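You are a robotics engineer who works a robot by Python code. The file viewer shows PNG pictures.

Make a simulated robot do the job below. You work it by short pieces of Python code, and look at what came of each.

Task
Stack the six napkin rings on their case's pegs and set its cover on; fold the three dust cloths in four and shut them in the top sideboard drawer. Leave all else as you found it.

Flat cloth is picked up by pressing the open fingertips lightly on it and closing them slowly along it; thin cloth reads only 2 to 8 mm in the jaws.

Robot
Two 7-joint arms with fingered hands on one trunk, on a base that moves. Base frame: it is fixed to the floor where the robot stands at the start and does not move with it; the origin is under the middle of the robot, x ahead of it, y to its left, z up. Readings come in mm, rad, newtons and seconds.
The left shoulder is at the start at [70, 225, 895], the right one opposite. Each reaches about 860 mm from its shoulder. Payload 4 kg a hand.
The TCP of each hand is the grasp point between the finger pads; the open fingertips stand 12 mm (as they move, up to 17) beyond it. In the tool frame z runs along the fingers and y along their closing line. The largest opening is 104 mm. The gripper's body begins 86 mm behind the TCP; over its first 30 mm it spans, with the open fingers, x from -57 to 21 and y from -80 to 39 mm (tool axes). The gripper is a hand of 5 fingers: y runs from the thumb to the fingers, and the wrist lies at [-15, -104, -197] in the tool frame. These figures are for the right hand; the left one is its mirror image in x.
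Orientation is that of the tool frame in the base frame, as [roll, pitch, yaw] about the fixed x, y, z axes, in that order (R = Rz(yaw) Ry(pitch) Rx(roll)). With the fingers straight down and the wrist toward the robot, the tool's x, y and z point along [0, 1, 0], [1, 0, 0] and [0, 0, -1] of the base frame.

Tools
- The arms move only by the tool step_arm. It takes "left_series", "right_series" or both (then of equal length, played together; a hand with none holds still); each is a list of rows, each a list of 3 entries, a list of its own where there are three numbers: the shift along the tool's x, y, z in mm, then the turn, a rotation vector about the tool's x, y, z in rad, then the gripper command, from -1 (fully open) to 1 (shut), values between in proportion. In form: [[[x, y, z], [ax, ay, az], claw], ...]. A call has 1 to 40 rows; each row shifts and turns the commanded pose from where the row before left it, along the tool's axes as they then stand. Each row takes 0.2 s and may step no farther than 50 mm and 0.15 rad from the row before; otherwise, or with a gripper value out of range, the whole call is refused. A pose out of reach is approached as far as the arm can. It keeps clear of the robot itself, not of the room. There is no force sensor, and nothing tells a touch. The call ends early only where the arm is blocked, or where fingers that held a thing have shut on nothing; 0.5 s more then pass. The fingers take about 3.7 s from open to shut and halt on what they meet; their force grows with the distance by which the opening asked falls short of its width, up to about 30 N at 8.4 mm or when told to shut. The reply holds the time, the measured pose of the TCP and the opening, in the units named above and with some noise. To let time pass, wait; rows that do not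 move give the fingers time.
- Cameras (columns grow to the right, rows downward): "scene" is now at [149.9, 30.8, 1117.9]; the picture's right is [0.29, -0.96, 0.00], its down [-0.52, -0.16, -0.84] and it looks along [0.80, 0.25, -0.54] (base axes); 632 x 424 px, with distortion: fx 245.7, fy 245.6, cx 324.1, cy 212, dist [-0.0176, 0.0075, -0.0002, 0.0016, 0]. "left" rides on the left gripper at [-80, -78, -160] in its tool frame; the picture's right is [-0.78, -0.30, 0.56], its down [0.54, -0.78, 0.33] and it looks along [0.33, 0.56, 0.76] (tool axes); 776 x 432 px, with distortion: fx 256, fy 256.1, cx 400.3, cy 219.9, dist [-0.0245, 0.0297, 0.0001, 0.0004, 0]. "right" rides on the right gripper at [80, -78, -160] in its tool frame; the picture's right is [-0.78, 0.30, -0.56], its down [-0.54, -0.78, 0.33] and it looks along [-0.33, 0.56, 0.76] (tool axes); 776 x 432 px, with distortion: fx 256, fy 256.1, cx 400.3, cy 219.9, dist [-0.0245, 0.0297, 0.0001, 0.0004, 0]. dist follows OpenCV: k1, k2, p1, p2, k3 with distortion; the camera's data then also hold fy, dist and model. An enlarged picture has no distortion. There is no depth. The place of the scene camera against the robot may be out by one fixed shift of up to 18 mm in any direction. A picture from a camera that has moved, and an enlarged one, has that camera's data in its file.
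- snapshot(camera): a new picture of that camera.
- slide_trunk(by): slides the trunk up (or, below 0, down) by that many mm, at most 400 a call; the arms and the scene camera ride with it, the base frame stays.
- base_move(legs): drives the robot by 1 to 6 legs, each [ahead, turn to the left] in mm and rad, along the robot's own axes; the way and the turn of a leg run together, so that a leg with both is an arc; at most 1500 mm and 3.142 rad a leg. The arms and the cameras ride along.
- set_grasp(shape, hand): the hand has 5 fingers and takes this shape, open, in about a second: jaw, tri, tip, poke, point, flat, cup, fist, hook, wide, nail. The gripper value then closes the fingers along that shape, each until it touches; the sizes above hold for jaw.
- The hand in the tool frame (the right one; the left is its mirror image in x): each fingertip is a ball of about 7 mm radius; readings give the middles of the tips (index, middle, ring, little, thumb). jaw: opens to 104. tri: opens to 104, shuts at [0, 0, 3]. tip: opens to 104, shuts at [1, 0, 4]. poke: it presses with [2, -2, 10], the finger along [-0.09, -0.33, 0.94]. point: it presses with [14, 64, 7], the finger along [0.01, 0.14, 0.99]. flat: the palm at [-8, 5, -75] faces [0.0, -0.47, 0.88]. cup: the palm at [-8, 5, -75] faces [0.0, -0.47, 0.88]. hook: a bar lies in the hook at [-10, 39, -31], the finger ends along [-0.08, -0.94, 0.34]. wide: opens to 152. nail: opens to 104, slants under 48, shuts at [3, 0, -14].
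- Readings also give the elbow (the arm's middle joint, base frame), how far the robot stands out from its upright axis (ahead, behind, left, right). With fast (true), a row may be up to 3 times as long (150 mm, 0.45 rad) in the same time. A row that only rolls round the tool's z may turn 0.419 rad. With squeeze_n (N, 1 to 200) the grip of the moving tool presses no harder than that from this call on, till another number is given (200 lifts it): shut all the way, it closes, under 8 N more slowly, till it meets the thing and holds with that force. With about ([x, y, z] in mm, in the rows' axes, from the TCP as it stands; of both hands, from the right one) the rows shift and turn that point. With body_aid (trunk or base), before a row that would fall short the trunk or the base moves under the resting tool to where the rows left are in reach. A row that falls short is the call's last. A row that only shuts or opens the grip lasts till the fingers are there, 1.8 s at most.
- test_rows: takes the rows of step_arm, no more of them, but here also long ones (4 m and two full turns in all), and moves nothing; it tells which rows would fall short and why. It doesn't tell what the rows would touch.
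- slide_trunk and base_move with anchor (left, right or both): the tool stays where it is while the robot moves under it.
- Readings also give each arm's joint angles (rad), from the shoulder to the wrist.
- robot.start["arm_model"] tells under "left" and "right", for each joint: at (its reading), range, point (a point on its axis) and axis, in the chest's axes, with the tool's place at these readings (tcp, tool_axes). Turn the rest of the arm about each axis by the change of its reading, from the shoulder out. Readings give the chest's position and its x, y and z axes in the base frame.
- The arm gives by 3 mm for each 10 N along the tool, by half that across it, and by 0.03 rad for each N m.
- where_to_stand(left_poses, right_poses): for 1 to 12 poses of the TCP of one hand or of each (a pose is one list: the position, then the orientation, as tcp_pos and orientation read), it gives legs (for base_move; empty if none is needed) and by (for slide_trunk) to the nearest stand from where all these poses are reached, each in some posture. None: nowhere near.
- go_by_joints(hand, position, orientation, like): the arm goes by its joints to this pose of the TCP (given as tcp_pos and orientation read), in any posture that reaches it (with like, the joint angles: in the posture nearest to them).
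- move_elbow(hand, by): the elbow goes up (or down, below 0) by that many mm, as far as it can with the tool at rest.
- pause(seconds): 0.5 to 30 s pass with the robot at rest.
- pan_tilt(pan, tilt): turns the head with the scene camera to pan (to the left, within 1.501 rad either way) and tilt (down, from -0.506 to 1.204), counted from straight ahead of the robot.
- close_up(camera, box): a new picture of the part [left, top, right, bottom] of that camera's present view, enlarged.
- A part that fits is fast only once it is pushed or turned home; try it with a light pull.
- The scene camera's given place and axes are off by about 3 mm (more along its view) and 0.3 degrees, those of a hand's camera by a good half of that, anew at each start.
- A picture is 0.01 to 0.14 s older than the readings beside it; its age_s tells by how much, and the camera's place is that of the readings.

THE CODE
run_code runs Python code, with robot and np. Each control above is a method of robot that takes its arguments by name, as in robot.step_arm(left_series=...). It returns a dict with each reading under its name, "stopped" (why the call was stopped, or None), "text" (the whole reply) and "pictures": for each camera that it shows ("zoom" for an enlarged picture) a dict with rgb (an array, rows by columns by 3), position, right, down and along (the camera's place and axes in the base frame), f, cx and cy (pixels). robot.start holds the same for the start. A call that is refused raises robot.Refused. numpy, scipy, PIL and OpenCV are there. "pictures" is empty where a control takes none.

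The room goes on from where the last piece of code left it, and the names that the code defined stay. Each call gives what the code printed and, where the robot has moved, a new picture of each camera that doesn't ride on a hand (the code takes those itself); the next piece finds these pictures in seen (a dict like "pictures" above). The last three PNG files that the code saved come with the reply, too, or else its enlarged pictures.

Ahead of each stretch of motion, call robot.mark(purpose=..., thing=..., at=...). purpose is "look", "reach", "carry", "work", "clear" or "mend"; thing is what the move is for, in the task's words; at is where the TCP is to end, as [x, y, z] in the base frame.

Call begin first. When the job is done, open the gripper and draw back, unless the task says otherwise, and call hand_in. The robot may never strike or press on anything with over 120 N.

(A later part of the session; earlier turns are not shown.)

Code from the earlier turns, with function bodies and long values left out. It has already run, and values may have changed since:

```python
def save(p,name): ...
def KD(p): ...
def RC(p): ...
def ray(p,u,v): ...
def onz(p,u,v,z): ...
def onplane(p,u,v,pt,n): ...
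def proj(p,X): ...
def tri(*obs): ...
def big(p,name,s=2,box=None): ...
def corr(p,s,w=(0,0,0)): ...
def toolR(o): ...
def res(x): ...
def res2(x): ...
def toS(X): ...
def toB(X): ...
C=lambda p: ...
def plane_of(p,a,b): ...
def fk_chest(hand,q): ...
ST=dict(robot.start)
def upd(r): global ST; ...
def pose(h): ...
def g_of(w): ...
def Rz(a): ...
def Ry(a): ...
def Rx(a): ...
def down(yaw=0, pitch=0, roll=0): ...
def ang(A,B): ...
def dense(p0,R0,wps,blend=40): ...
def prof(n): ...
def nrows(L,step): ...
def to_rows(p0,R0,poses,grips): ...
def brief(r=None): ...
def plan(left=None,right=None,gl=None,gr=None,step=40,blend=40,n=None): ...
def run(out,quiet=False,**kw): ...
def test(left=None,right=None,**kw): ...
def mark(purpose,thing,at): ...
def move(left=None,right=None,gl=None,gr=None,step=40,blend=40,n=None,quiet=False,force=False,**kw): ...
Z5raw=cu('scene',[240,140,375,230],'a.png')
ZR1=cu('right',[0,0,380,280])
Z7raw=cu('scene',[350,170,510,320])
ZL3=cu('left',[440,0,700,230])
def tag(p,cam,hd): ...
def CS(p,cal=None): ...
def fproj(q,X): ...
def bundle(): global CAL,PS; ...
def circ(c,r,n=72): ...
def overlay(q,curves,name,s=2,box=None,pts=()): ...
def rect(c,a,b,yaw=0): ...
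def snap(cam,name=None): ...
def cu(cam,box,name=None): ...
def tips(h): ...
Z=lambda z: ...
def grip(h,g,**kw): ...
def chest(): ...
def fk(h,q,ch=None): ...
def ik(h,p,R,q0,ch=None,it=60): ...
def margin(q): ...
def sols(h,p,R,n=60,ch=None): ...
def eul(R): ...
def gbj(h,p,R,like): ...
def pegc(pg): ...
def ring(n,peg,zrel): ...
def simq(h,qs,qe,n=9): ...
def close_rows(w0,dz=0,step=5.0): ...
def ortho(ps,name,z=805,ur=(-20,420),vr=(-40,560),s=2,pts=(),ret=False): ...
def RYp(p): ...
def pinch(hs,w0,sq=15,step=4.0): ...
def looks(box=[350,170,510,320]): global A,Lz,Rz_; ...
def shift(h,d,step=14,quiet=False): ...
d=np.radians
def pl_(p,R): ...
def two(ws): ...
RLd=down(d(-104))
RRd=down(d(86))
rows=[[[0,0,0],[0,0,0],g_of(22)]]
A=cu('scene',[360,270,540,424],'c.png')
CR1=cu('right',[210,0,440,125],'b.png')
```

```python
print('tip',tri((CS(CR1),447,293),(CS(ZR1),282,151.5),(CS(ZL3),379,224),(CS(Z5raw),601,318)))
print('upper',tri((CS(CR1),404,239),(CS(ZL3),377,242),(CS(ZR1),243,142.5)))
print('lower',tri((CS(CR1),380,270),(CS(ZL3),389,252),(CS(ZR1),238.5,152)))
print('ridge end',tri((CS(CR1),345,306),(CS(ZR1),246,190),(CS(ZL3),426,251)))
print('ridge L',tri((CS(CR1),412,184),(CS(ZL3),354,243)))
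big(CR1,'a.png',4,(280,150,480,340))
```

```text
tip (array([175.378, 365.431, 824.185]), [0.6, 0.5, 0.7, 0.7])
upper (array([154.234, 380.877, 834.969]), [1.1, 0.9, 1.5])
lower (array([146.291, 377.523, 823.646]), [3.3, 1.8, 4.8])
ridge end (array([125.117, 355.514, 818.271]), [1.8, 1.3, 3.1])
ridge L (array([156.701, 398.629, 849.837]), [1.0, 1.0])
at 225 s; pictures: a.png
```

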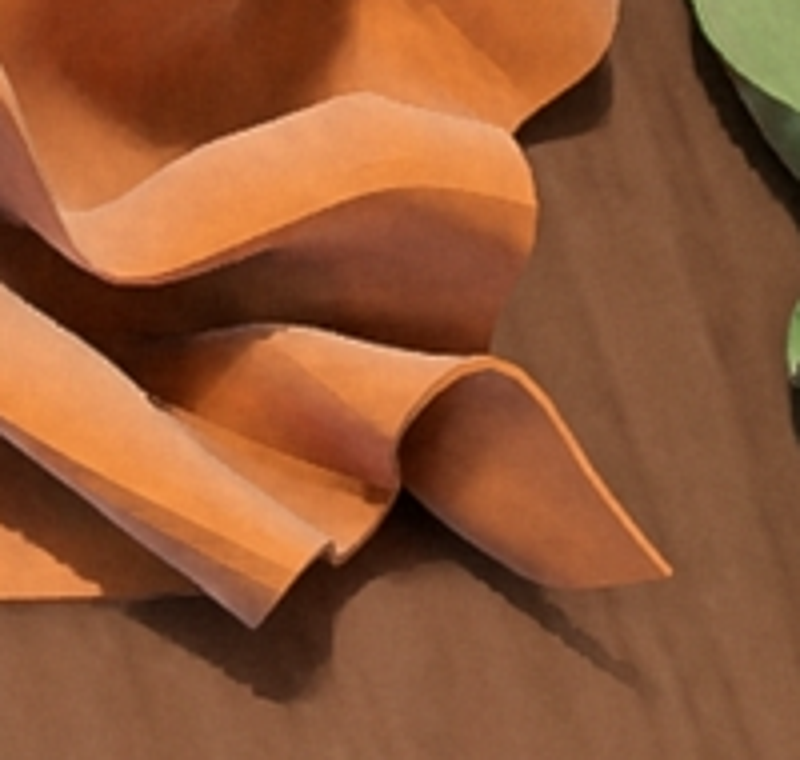

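```python
g=np.array([163,375,0.]);RO=down(d(53))
mark('reach','orange dust cloth',g+Z(825))
move(left=[([70,540,980],down(d(-15)))],right=[(g+[0,-20,935],RO),(g+Z(872),RO)],gr=g_of(24),gl=g_of(30),step=35)
Rv=cu('right',[260,170,500,400]);Lv=snap('left','c.png')
fl=[np.array([175.4,365.4,824.2]),np.array([154.2,380.9,835]),np.array([146.3,377.5,823.6])]
tp=tips('right'); overlay(CS(Rv),[fl],'a.png',1.5,pts=list(tp-Z(47)))
```

```text
left [ 70.4 539.8 980.4] z [-0.005  0.007 -1.   ] y [ 0.965 -0.262 -0.007] w 29.6 q [0.677, 1.061, -0.459, 2.005, 1.082, -1.381, 0.347] elb [-268.  736. 1060.]
right [163.9 375.7 871.2] z [ 0.003  0.004 -1.   ] y [0.605 0.796 0.006] w 23.2 q [1.22, 0.003, -1.346, 1.066, 1.07, -0.941, 0.145] elb [ -61.   25. 1071.]
t 227.7 base [-445.1  225.6] 0.011 chest z 1180.6 stopped None
["left joints allow a turn about the tool's z of: [3.316, -2.793]", "right joints allow a turn about the tool's z of: [1.396, -0.698]"]
at 228 s; pictures: scene, c.png, a.png
```

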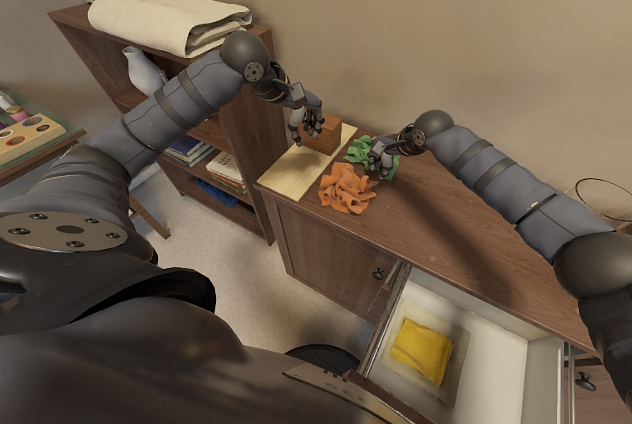

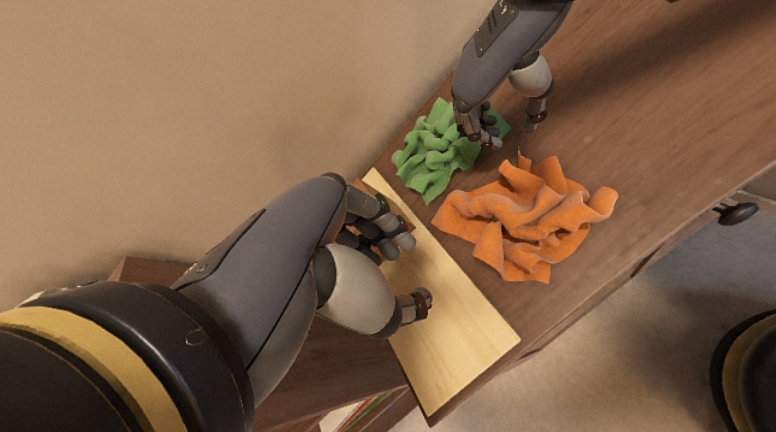

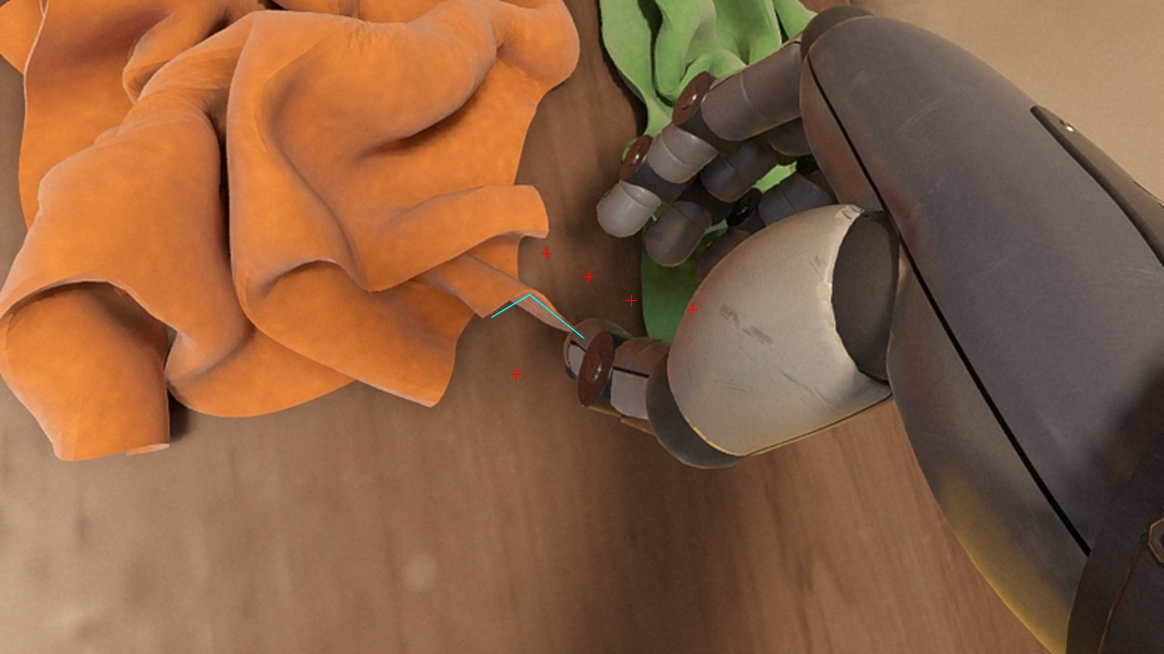

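```python
move(right=[(g+[-1,0,824],RO)],step=18,quiet=True)
cu('right',[300,190,460,340],'a.png')
grip('right',1,squeeze_n=15); brief(); print(ST['right_fingertips'])
cu('right',[300,190,460,340],'b.png');cu('left',[470,100,600,200],'c.png');
```

```text
left [ 70.1 540.  980.4] z [-0.005  0.007 -1.   ] y [ 0.965 -0.262 -0.007] w 29.6 q [0.677, 1.061, -0.457, 2.007, 1.082, -1.381, 0.349] elb [-267.  737. 1060.]
right [161.3 374.5 824.7] z [-0.    -0.007 -1.   ] y [ 0.596  0.803 -0.006] w 0.0 q [1.164, -0.016, -1.389, 0.997, 1.063, -0.864, 0.105] elb [ -68.   31. 1053.]
t 230.7 base [-445.1  225.6] 0.011 chest z 1180.3 stopped None
[[7.4, 1.6, 4.2], [-11.5, 0.9, 4.4], [-26.7, 0.9, -0.6], [-43.2, 2.1, -11.6], [-1.8, -1.9, 3.2]]
at 231 s; pictures: scene, a.png, b.png, c.png
```

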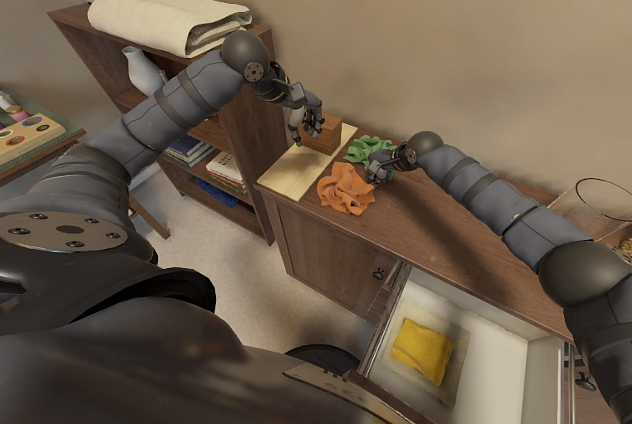

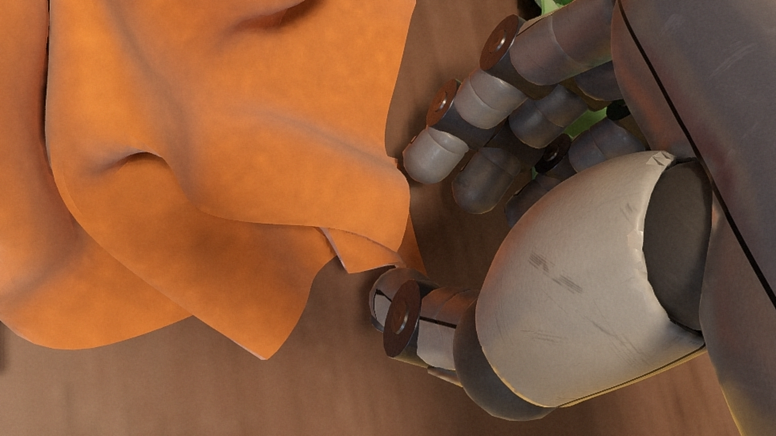

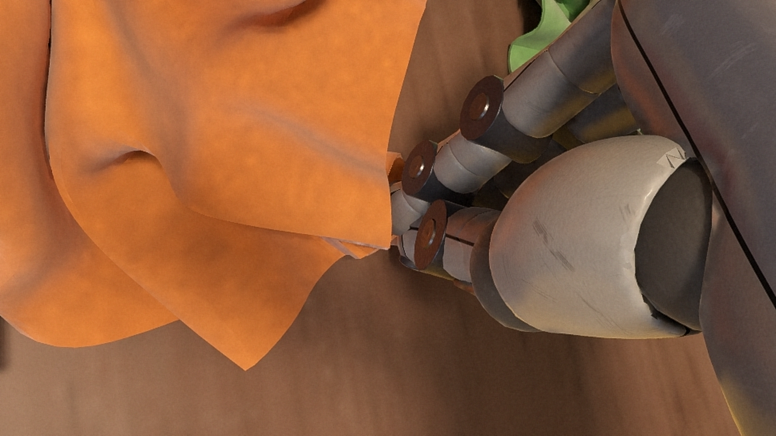

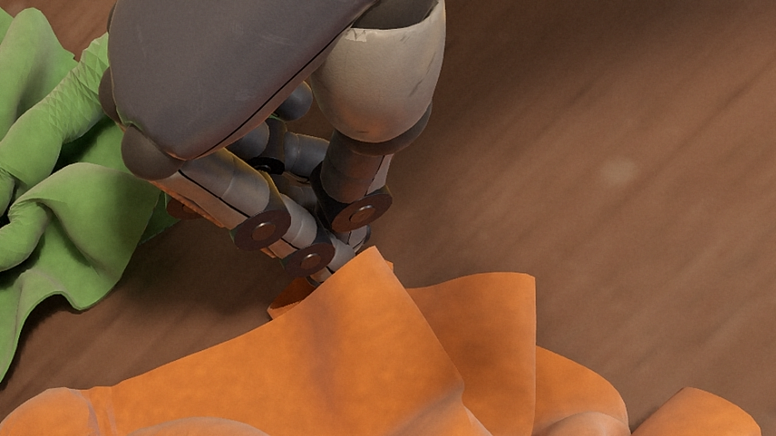

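```python
mark('work','orange dust cloth',[165,335,865])
move(right=[([166,345,862],RO)],step=14); print(ST['right_fingertips'])
Rv=cu('right',[240,170,480,380],'a.png');Lv=cu('left',[420,100,640,300],'b.png');A=cu('scene',[305,140,415,225],'c.png')
```

```text
left [ 70.1 540.  980.4] z [-0.005  0.007 -1.   ] y [ 0.965 -0.262 -0.007] w 29.6 q [0.677, 1.061, -0.457, 2.007, 1.082, -1.381, 0.349] elb [-267.  737. 1060.]
right [166.7 344.4 862. ] z [-0.005 -0.    -1.   ] y [ 0.605  0.796 -0.004] w 0.0 q [1.204, 0.086, -1.349, 1.127, 1.093, -0.935, 0.122] elb [ -62.   -3. 1066.]
t 232.5 base [-445.1  225.6] 0.011 chest z 1180.3 stopped None
["right joints allow a turn about the tool's z of: [1.571, -0.873]"]
[[6.2, 4.0, 4.0], [-10.9, 2.5, 4.0], [-27.1, 3.6, 0.2], [-42.5, 6.1, -12.3], [-1.5, -4.7, 3.0]]
at 233 s; pictures: scene, a.png, b.png, c.png
```

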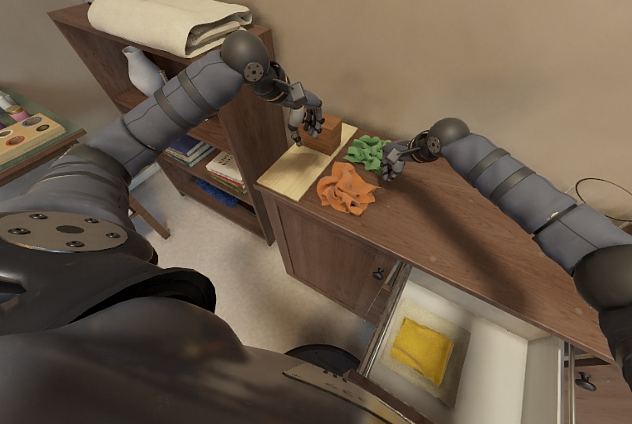

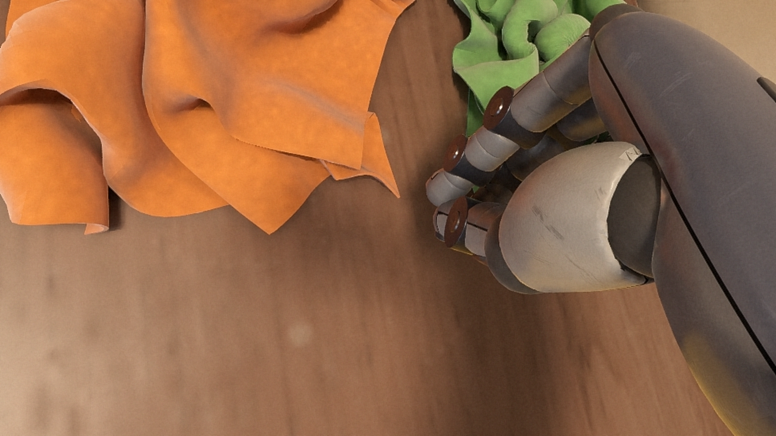

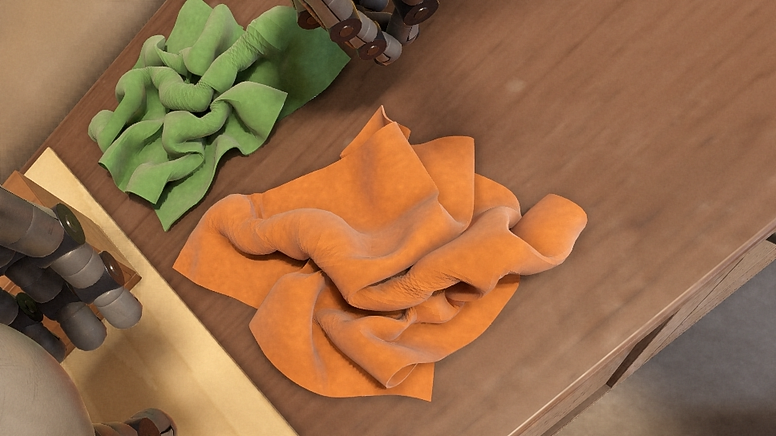

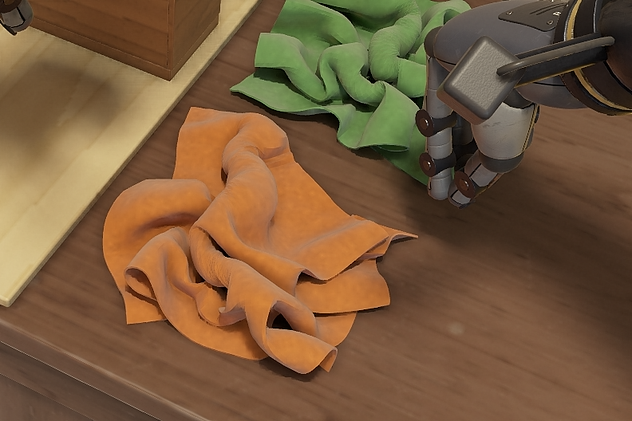

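```python
qR,qL,qA=CS(Rv),CS(Lv),CS(A)
print('tip',tri((qR,399,197),(qA,417,236),(qL,382,106)))
print('flap near',tri((qR,336,180),(qL,411,131)))
print('flap far',tri((qR,375,113),(qL,340,155),(qA,352,215)))
print('ridgeL end',tri((qR,360,168),(qL,394,122),(qA,394,236)))
print('FR',tri((qR,108,229),(qA,329,372)),tri((qR,86,233),(qA,337,349)))
print('FL',tri((qL,431,401),(qA,127,323)),'BL',tri((qL,173,267),(qA,189,107)))
ortho([A,Lv,Rv],'a.png',z=808,ur=(-10,230),vr=(330,550),s=2.4)
cu('right',[320,200,400,280],'b.png');cu('scene',[345,175,385,215],'c.png');
```

```text
tip (array([172.987, 358.621, 804.404]), [0.3, 0.3, 0.5])
flap near (array([139.793, 368.017, 816.898]), [0.3, 0.3])
flap far (array([168.309, 398.707, 806.036]), [0.5, 0.3, 0.4])
ridgeL end (array([149.496, 369.224, 821.831]), [1.6, 0.9, 2.4])
FR (array([ 64.102, 365.12 , 793.573]), [0.7, 0.7]) (array([ 57.668, 361.127, 825.234]), [0.2, 0.2])
FL (array([ 29.789, 475.498, 804.575]), [0.0, 0.0]) BL (array([198.499, 527.018, 809.286]), [0.7, 0.7])
at 233 s; pictures: a.png, b.png, c.png
```

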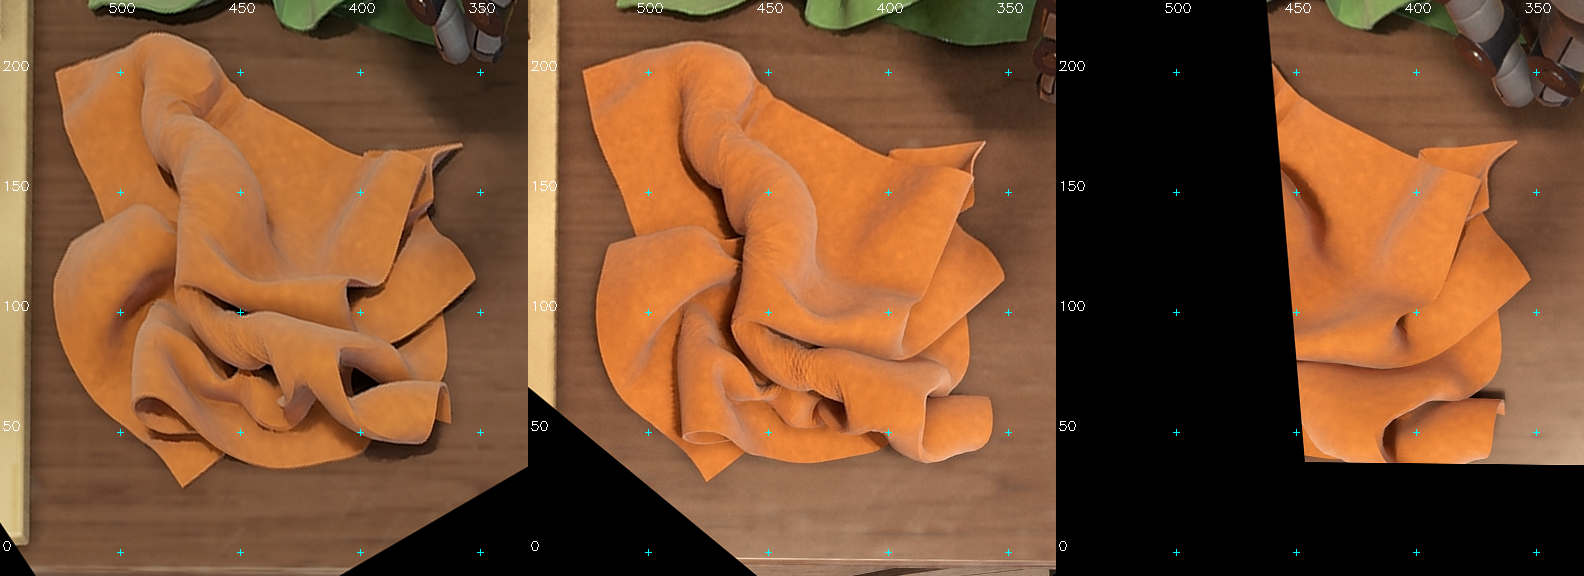

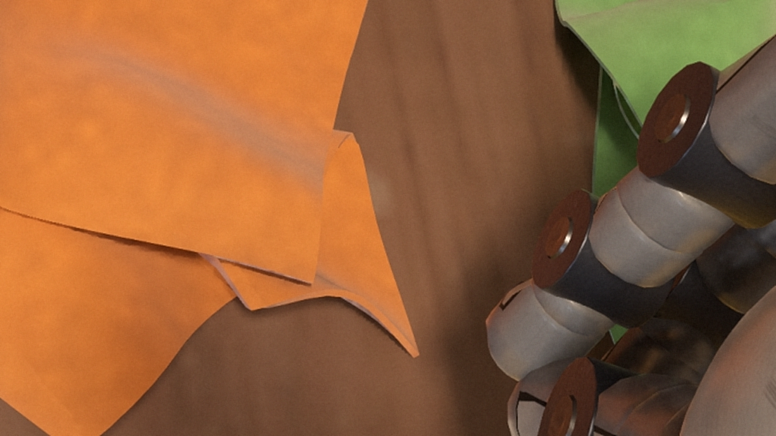

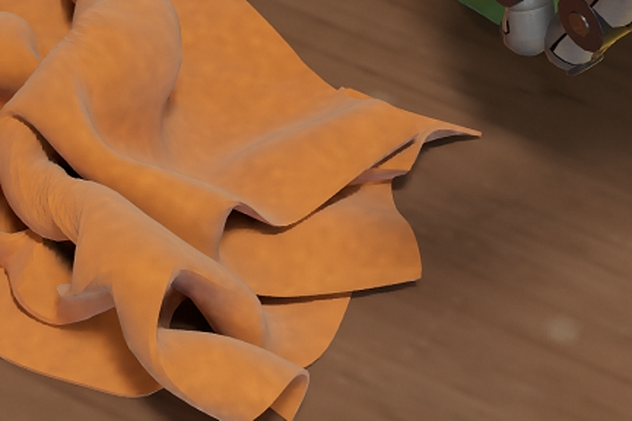

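```python
g=np.array([50,370,0.]);RO=down(d(15))
mark('reach','orange dust cloth',g+Z(819))
move(right=[([110,350,885],down(d(35))),(g+Z(862),RO)],gr=g_of(36),step=25,n=7)
Rv=cu('right',[280,180,480,380]);Lv=cu('left',[500,150,640,290],'b.png');A=cu('scene',[320,170,390,230],'c.png')
tp=tips('right'); overlay(CS(Rv),[],'a.png',1.5,pts=list(tp-Z(43)))
```

```text
left [ 70.3 539.9 980.5] z [-0.005  0.007 -1.   ] y [ 0.965 -0.262 -0.007] w 29.6 q [0.675, 1.061, -0.459, 2.007, 1.082, -1.379, 0.347] elb [-268.  736. 1061.]
right [ 49.2 370.4 862. ] z [ 0.005  0.004 -1.   ] y [0.966 0.257 0.006] w 33.4 q [1.105, 0.019, -1.454, 1.593, 0.483, -1.48, 1.278] elb [ -76.   20. 1035.]
t 235.6 base [-445.1  225.6] 0.011 chest z 1181.0 stopped None
["right joints allow a turn about the tool's z of: [1.047, -2.443]"]
at 236 s; pictures: scene, b.png, c.png, a.png
```

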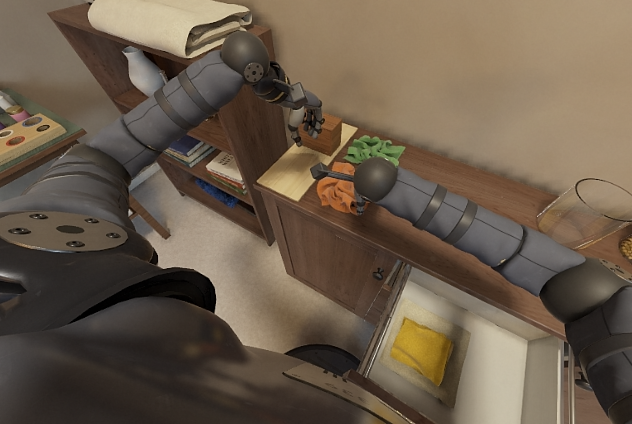

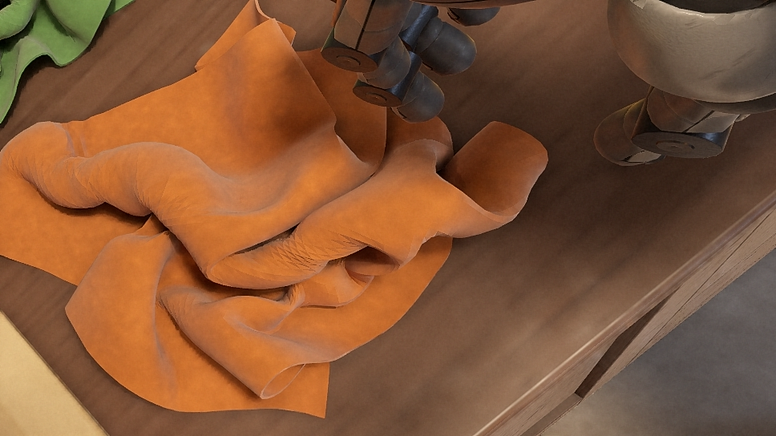

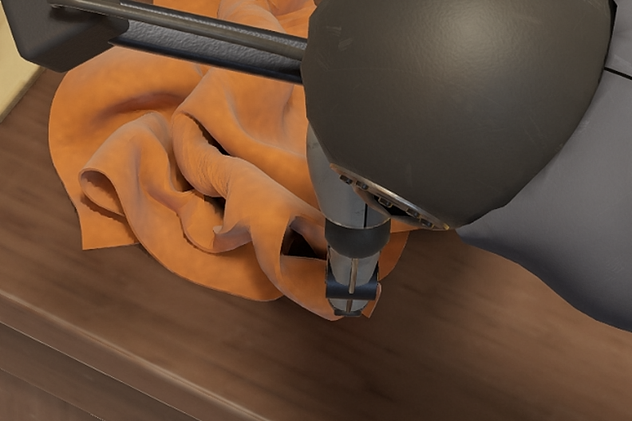

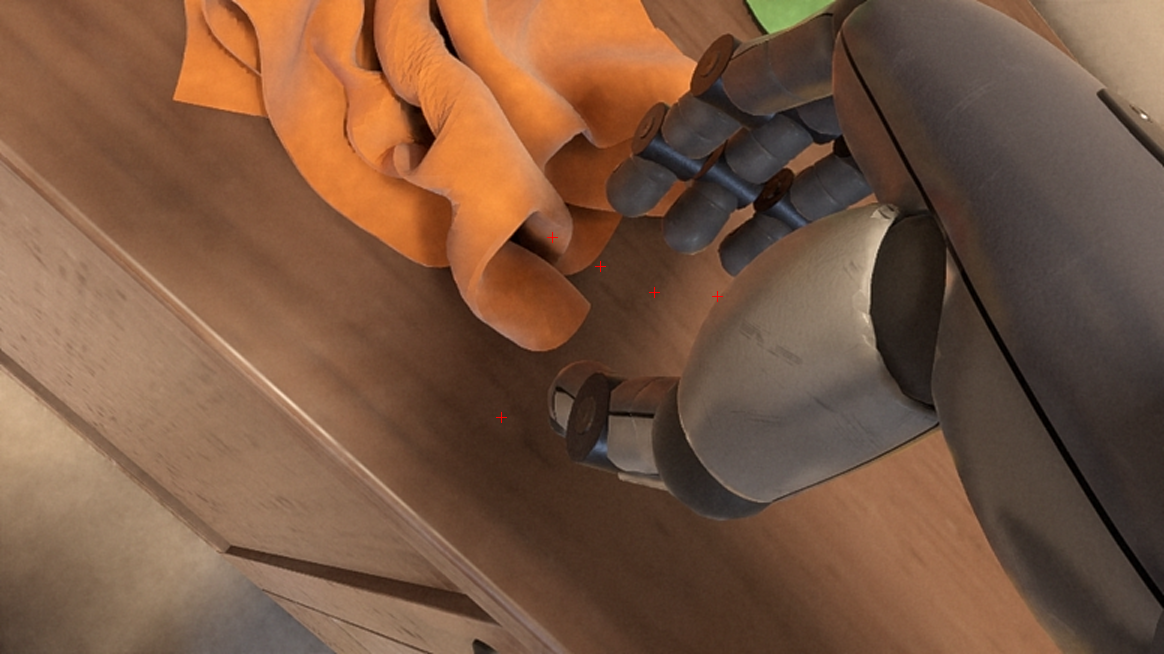

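```python
g=np.array([47.5,368,0.])
move(right=[(g+Z(816),RO)],step=16,quiet=True)
Rv=cu('right',[300,190,460,340],'a.png');Lv=cu('left',[540,160,660,260],'b.png')
```

```text
at 237 s; pictures: scene, a.png, b.png
```

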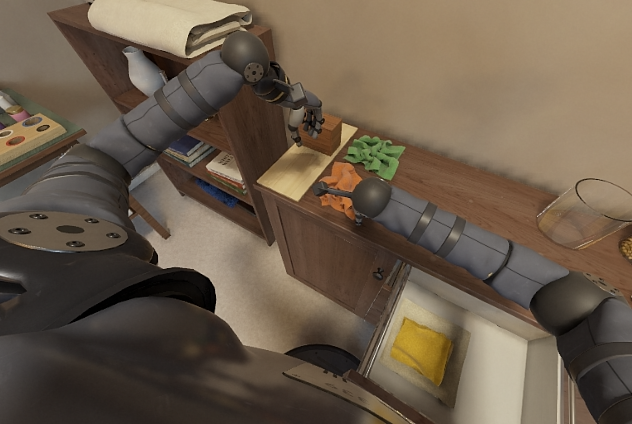

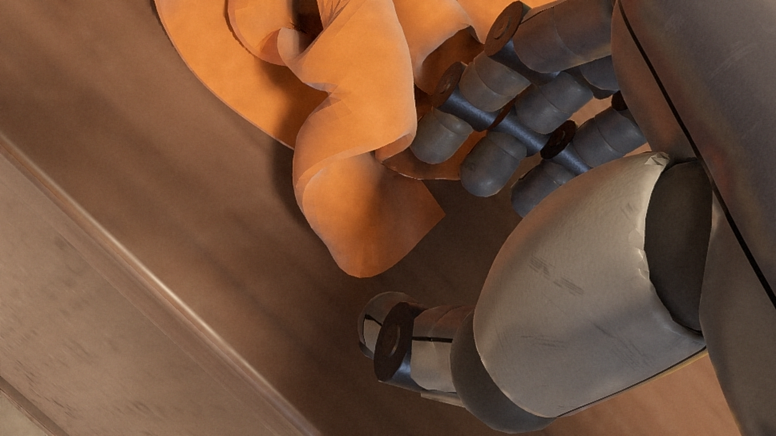

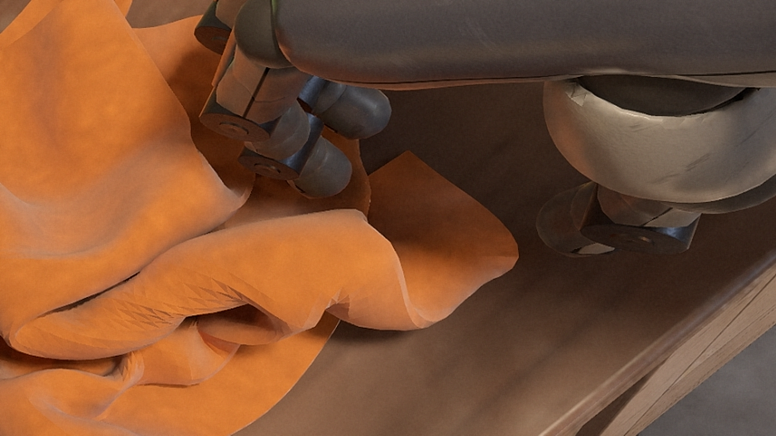

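```python
qR,qL=CS(Rv),CS(Lv)
print(tri((qR,444,214),(qL,408,151)),tri((qR,362,278),(qL,518,258)),tri((qR,300,200),(qL,420,326)),tri((qR,415,130),(qL,365,218)))
print(tips('right'))
```

```text
(array([ 60.852, 363.306, 804.584]), [0.5, 0.5]) (array([ 24.991, 375.663, 815.754]), [0.0, 0.0]) (array([ 27.848, 399.654, 815.766]), [0.6, 0.6]) (array([ 47.014, 393.995, 842.206]), [0.2, 0.2])
[[ 70.168 380.661 811.36 ]
 [ 74.65  364.262 811.66 ]
 [ 79.374 346.997 815.46 ]
 [ 86.082 335.042 827.755]
 [ 22.967 361.439 812.241]]
at 237 s; pictures: none, as the robot has not moved
```

```python
RO=down(d(-10))
move(right=[([39,367,823],down(d(8))),([35.5,375,821],RO),([35.5,376,812.3],RO)],step=9,blend=4,quiet=True)
cu('right',[300,190,460,340],'a.png')
pinch(['right'],34,sq=15)
Rv=cu('right',[300,190,460,340],'b.png');Lv=cu('left',[540,160,660,260],'c.png')
```

```text
right [ 35.1 376.  813.5] w 11.8 [[5.3, 13.1, 2.3], [-10.3, 9.7, 2.3], [-27.7, 9.4, -0.3], [-42.8, 11.4, -12.4], [0.5, -0.9, -1.0]]
at 243 s; pictures: scene, a.png, b.png, c.png
```

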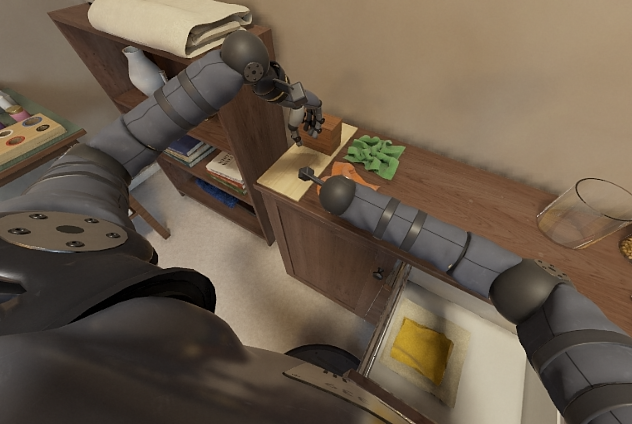

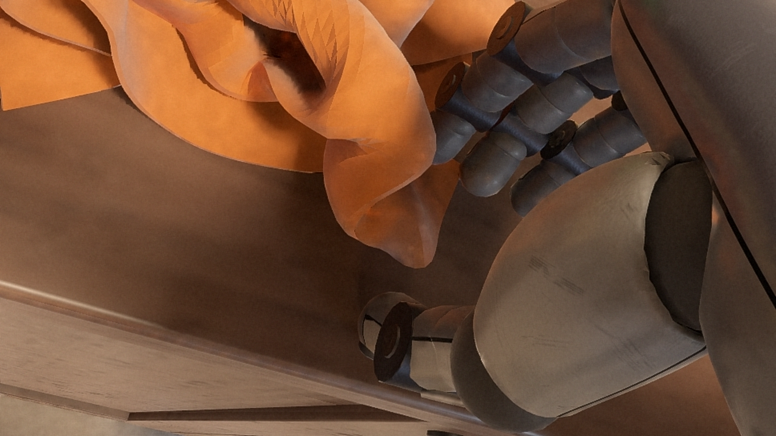

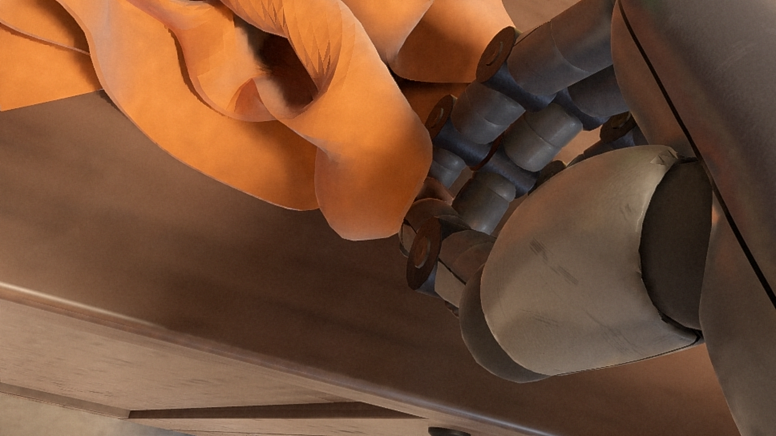

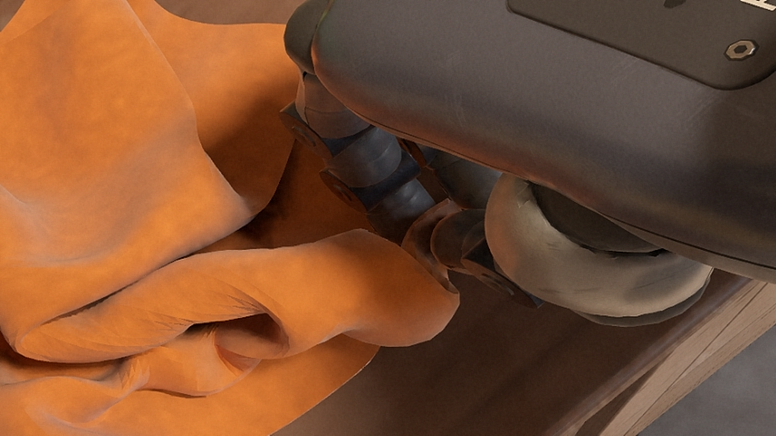

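```python
mark('work','orange dust cloth',[70,170,835])
move(right=[([38,365,838],RO),([50,290,845],down(d(0)))],step=16); print(ST['right_fingertips'])
Rv=snap('right','a.png');Lv=cu('left',[420,120,740,320],'b.png');A=cu('scene',[305,140,455,250],'c.png')
```

```text
left [ 70.1 539.9 980.4] z [-0.005  0.007 -1.   ] y [ 0.965 -0.262 -0.007] w 29.6 q [0.677, 1.061, -0.457, 2.007, 1.082, -1.382, 0.349] elb [-267.  737. 1060.]
right [ 51.  289.6 843.5] z [-0.002  0.002 -1.   ] y [ 1.    -0.    -0.002] w 5.3 q [1.129, 0.188, -1.532, 1.744, 0.49, -1.587, 1.548] elb [ -74.  -36. 1041.]
t 245.6 base [-445.1  225.6] 0.011 chest z 1180.1 stopped None
["right joints allow a turn about the tool's z of: [1.745, -3.491]"]
[[5.9, 11.3, 5.5], [-10.3, 6.3, 1.9], [-27.8, 6.3, 0.2], [-42.1, 7.6, -12.4], [1.7, -1.0, -0.1]]
at 246 s; pictures: scene, a.png, b.png, c.png
```

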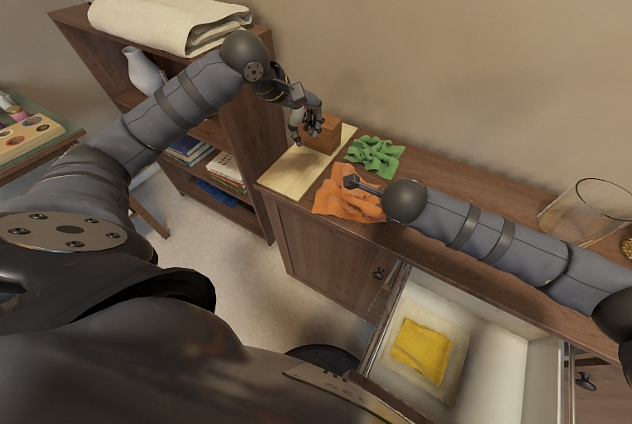

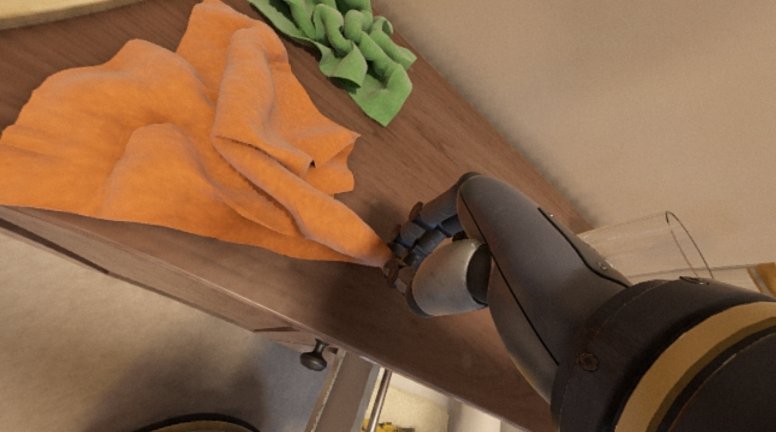

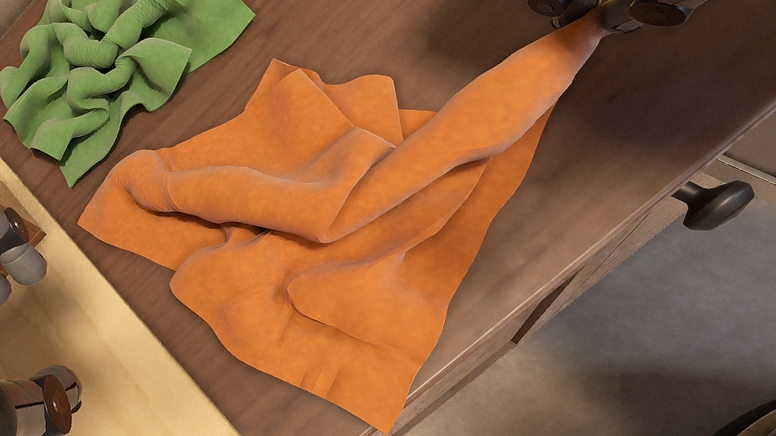

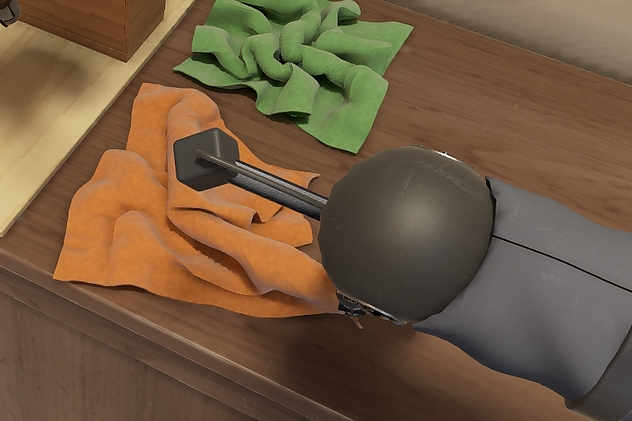

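```python
print(tri((CS(Lv),388,434),(CS(A),53,278)))
ortho([A,Lv],'a.png',z=805,ur=(-40,230),vr=(270,550),s=2.6)
```

```text
(array([ -8.956, 485.891, 808.208]), [0.2, 0.2])
at 246 s; pictures: a.png
```

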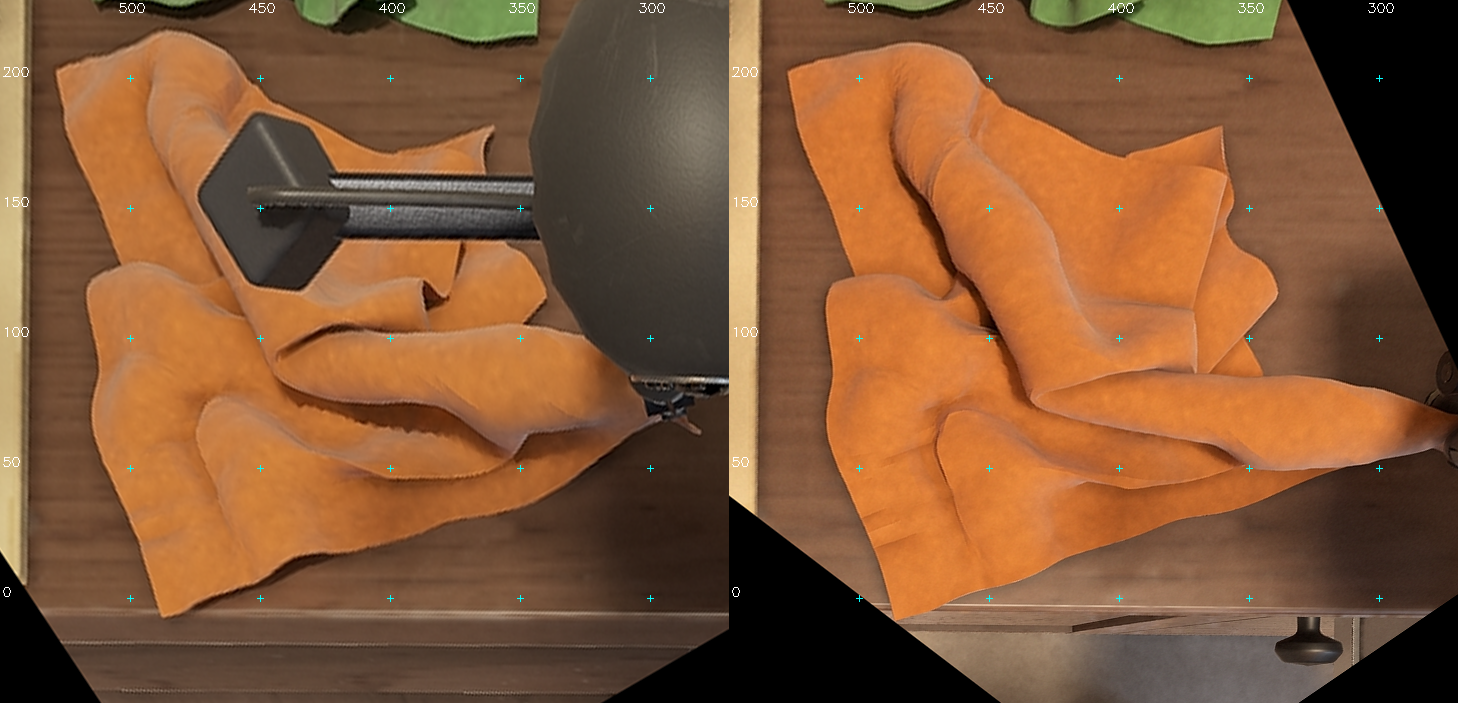

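```python
a=np.array([25,476,0.]);RLo=down(d(-10));pr,_=pose('right');RRo=down(d(38))
mark('reach','orange dust cloth',a+Z(812))
move(left=[(a+[5,10,880],RLo),(a+Z(826),RLo)],right=[(pr+[0,3,0],RRo)],gl=g_of(27),step=28,quiet=True)
move(left=[(a+Z(812),RLo)],step=10,quiet=True)
cu('left',[310,160,520,360],'a.png')
pinch(['left'],27,sq=15)
cu('left',[310,160,520,360],'b.png');brief()
```

```text
left [ 25.5 476.7 813.1] w 0.0 [[-7.4, 3.7, 3.9], [11.3, 0.9, 3.7], [28.0, 0.3, 0.8], [42.5, 0.7, -11.2], [-0.3, -1.8, 2.9]]
left [ 25.5 476.7 813.1] z [-0.001  0.002 -1.   ] y [ 0.985 -0.175 -0.002] w 0.0 q [0.3, 0.939, -0.62, 2.093, 0.559, -1.141, 0.646] elb [-310.  711.  991.]
right [ 50.9 292.7 843.1] z [-0.001 -0.005 -1.   ] y [ 0.785  0.619 -0.004] w 5.3 q [1.22, 0.349, -1.6, 1.777, 0.703, -1.073, 0.949] elb [ -73.  -88. 1071.]
t 251.1 base [-445.1  225.6] 0.011 chest z 1181.1 stopped None
at 251 s; pictures: scene, a.png, b.png
```

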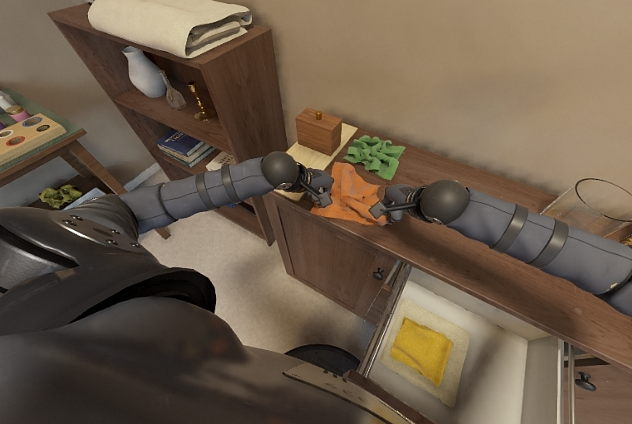

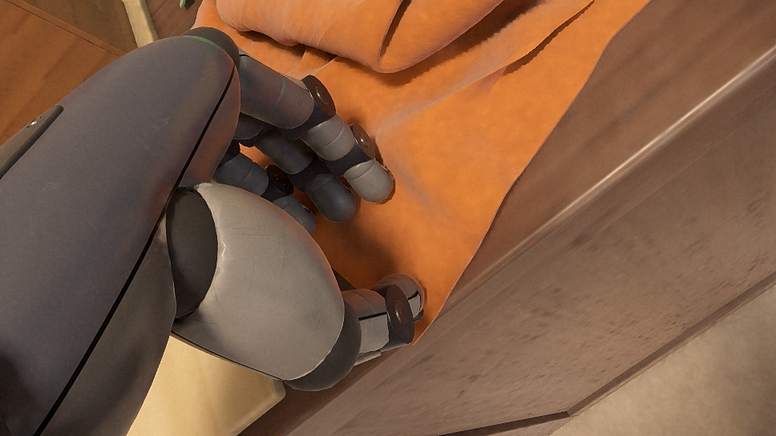

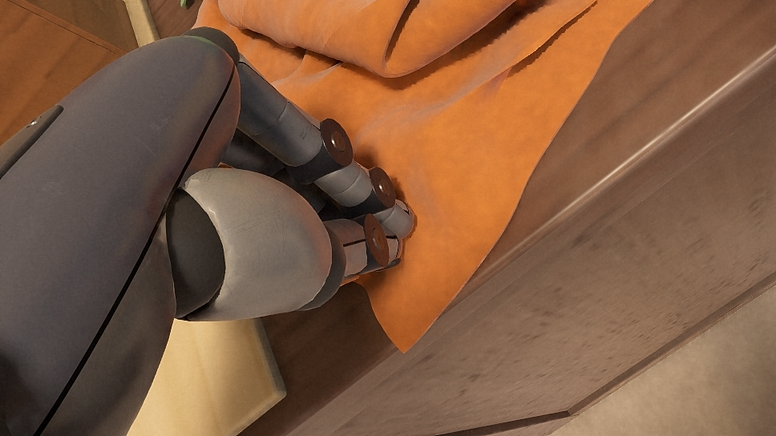

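```python
mark('mend','orange dust cloth',a+Z(810))
run({'left_series':[[[0,0,-6],[0,0,0],1.0],[[0,0,0],[0,0,0],g_of(28)]]},quiet=True)
print(pose('left')[0],ST['left_width'])
run({'left_series':[[[0,0,5],[0,0,0],g_of(28)],[[0,0,3.5],[0,0,0],g_of(28)]]},quiet=True)
print(pose('left')[0],pose('left')[1][:,2],ST['left_fingertips'])
cu('left',[310,160,520,360],'a.png')
pinch(['left'],28,sq=15)
cu('left',[310,160,520,360],'b.png');
```

```text
[ 25.043 476.369 818.3  ] 26.6
[ 25.567 476.243 812.7  ] [-0.     0.002 -1.   ] [[-6.6, 21.6, 3.6], [11.5, 21.0, 3.3], [27.0, 21.9, 0.7], [42.8, 21.9, -12.1], [-0.6, -22.2, 3.4]]
left [ 25.5 476.4 811.7] w 10.3 [[-6.3, 11.0, 3.2], [10.8, 7.9, 2.0], [27.1, 8.0, 0.5], [43.3, 11.1, -12.2], [-2.0, -2.5, -0.1]]
at 255 s; pictures: scene, a.png, b.png
```

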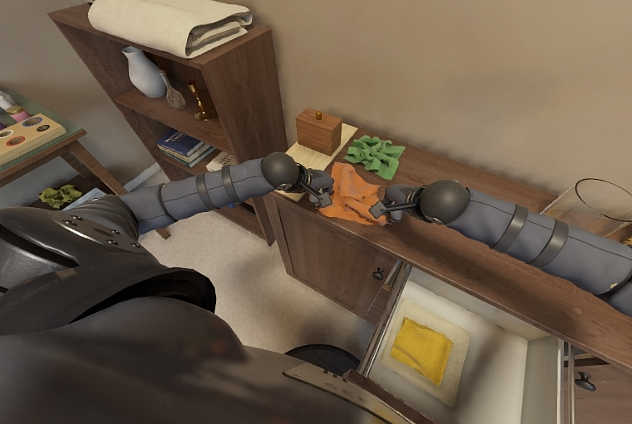

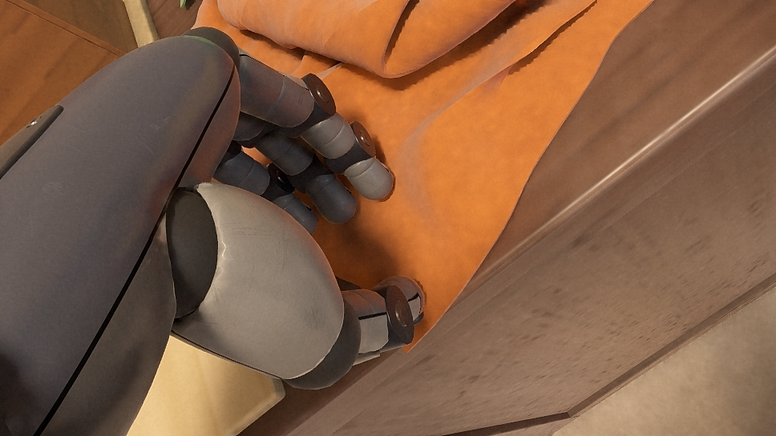

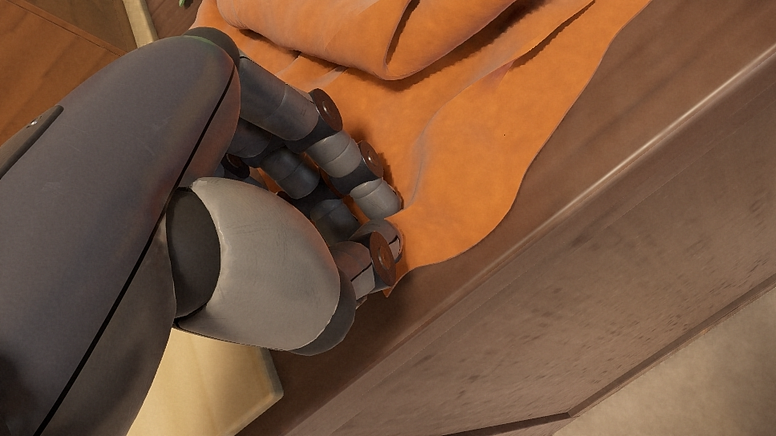

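```python
mark('work','orange dust cloth',[90,290,1110])
move(left=[([30,476,850],RLo),([60,470,960],down(d(-15),d(8)))],right=[([52,288,865],RRo),([62,265,960],down(d(25),d(8)))],step=18,quiet=True)
print(ST['left_width'],ST['right_width'])
A=cu('scene',[280,100,460,250],'c.png');Lv=snap('left','a.png');Rv=snap('right','b.png')
```

```text
4.2 5.3
at 258 s; pictures: scene, c.png, a.png, b.png
```

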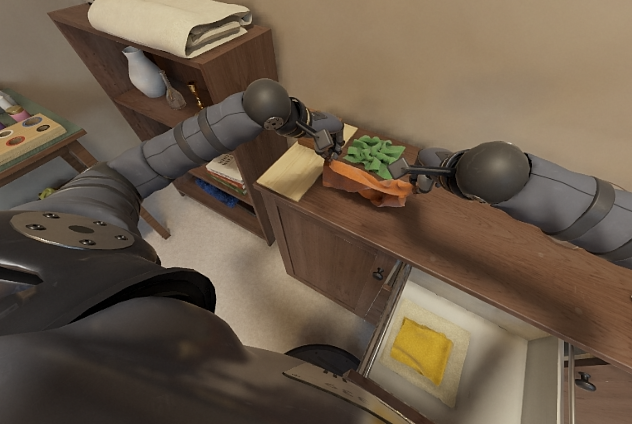

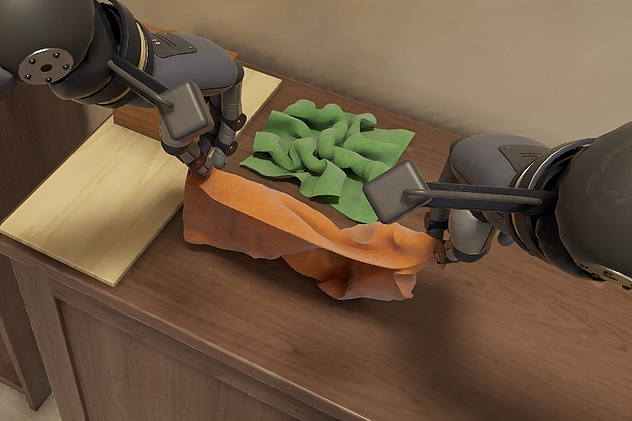

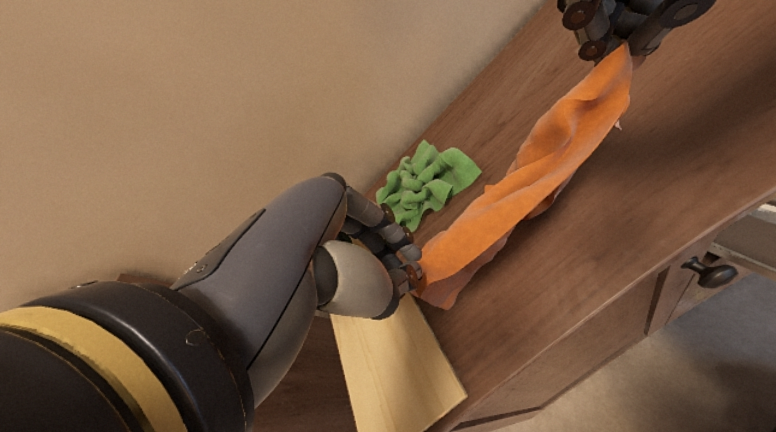

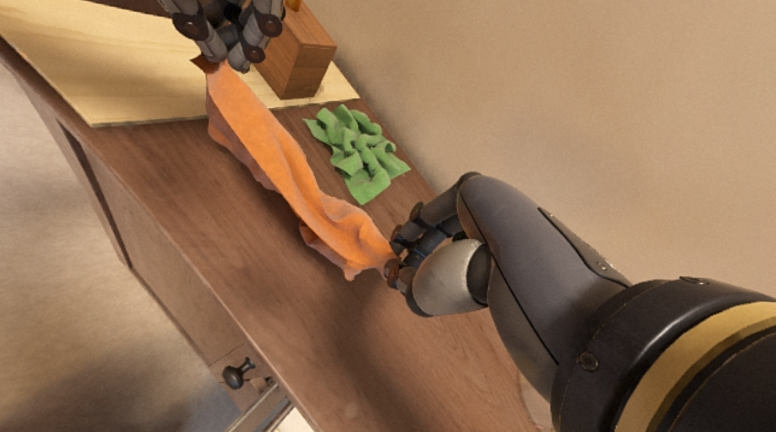

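```python
move(left=[([90,440,1090],down(d(-15),d(18))),([130,300,1115],down(d(-12),d(20)))],right=[([90,222,1090],down(d(20),d(18))),([130,76,1115],down(d(15),d(20)))],step=25)
A=cu('scene',[340,70,560,290],'c.png');Lv=snap('left','a.png');Rv=snap('right','b.png')
```

```text
left [ 130.4  299.6 1114.3] z [ 0.334 -0.065 -0.94 ] y [ 0.919 -0.199  0.341] w 4.2 q [1.138, 0.419, -0.771, 2.014, 0.541, -1.662, 0.768] elb [ -98.  577. 1067.]
right [ 128.9   75.4 1115. ] z [ 0.333  0.092 -0.938] y [0.907 0.241 0.345] w 5.3 q [1.492, 0.935, -1.199, 2.098, 0.895, -1.237, 0.951] elb [-156. -250. 1173.]
t 260.9 base [-445.1  225.6] 0.011 chest z 1182.4 stopped None
["left joints allow a turn about the tool's z of: [3.665, -2.094]", "right joints allow a turn about the tool's z of: [2.094, -3.665]"]
at 263 s; pictures: scene, c.png, a.png, b.png
```

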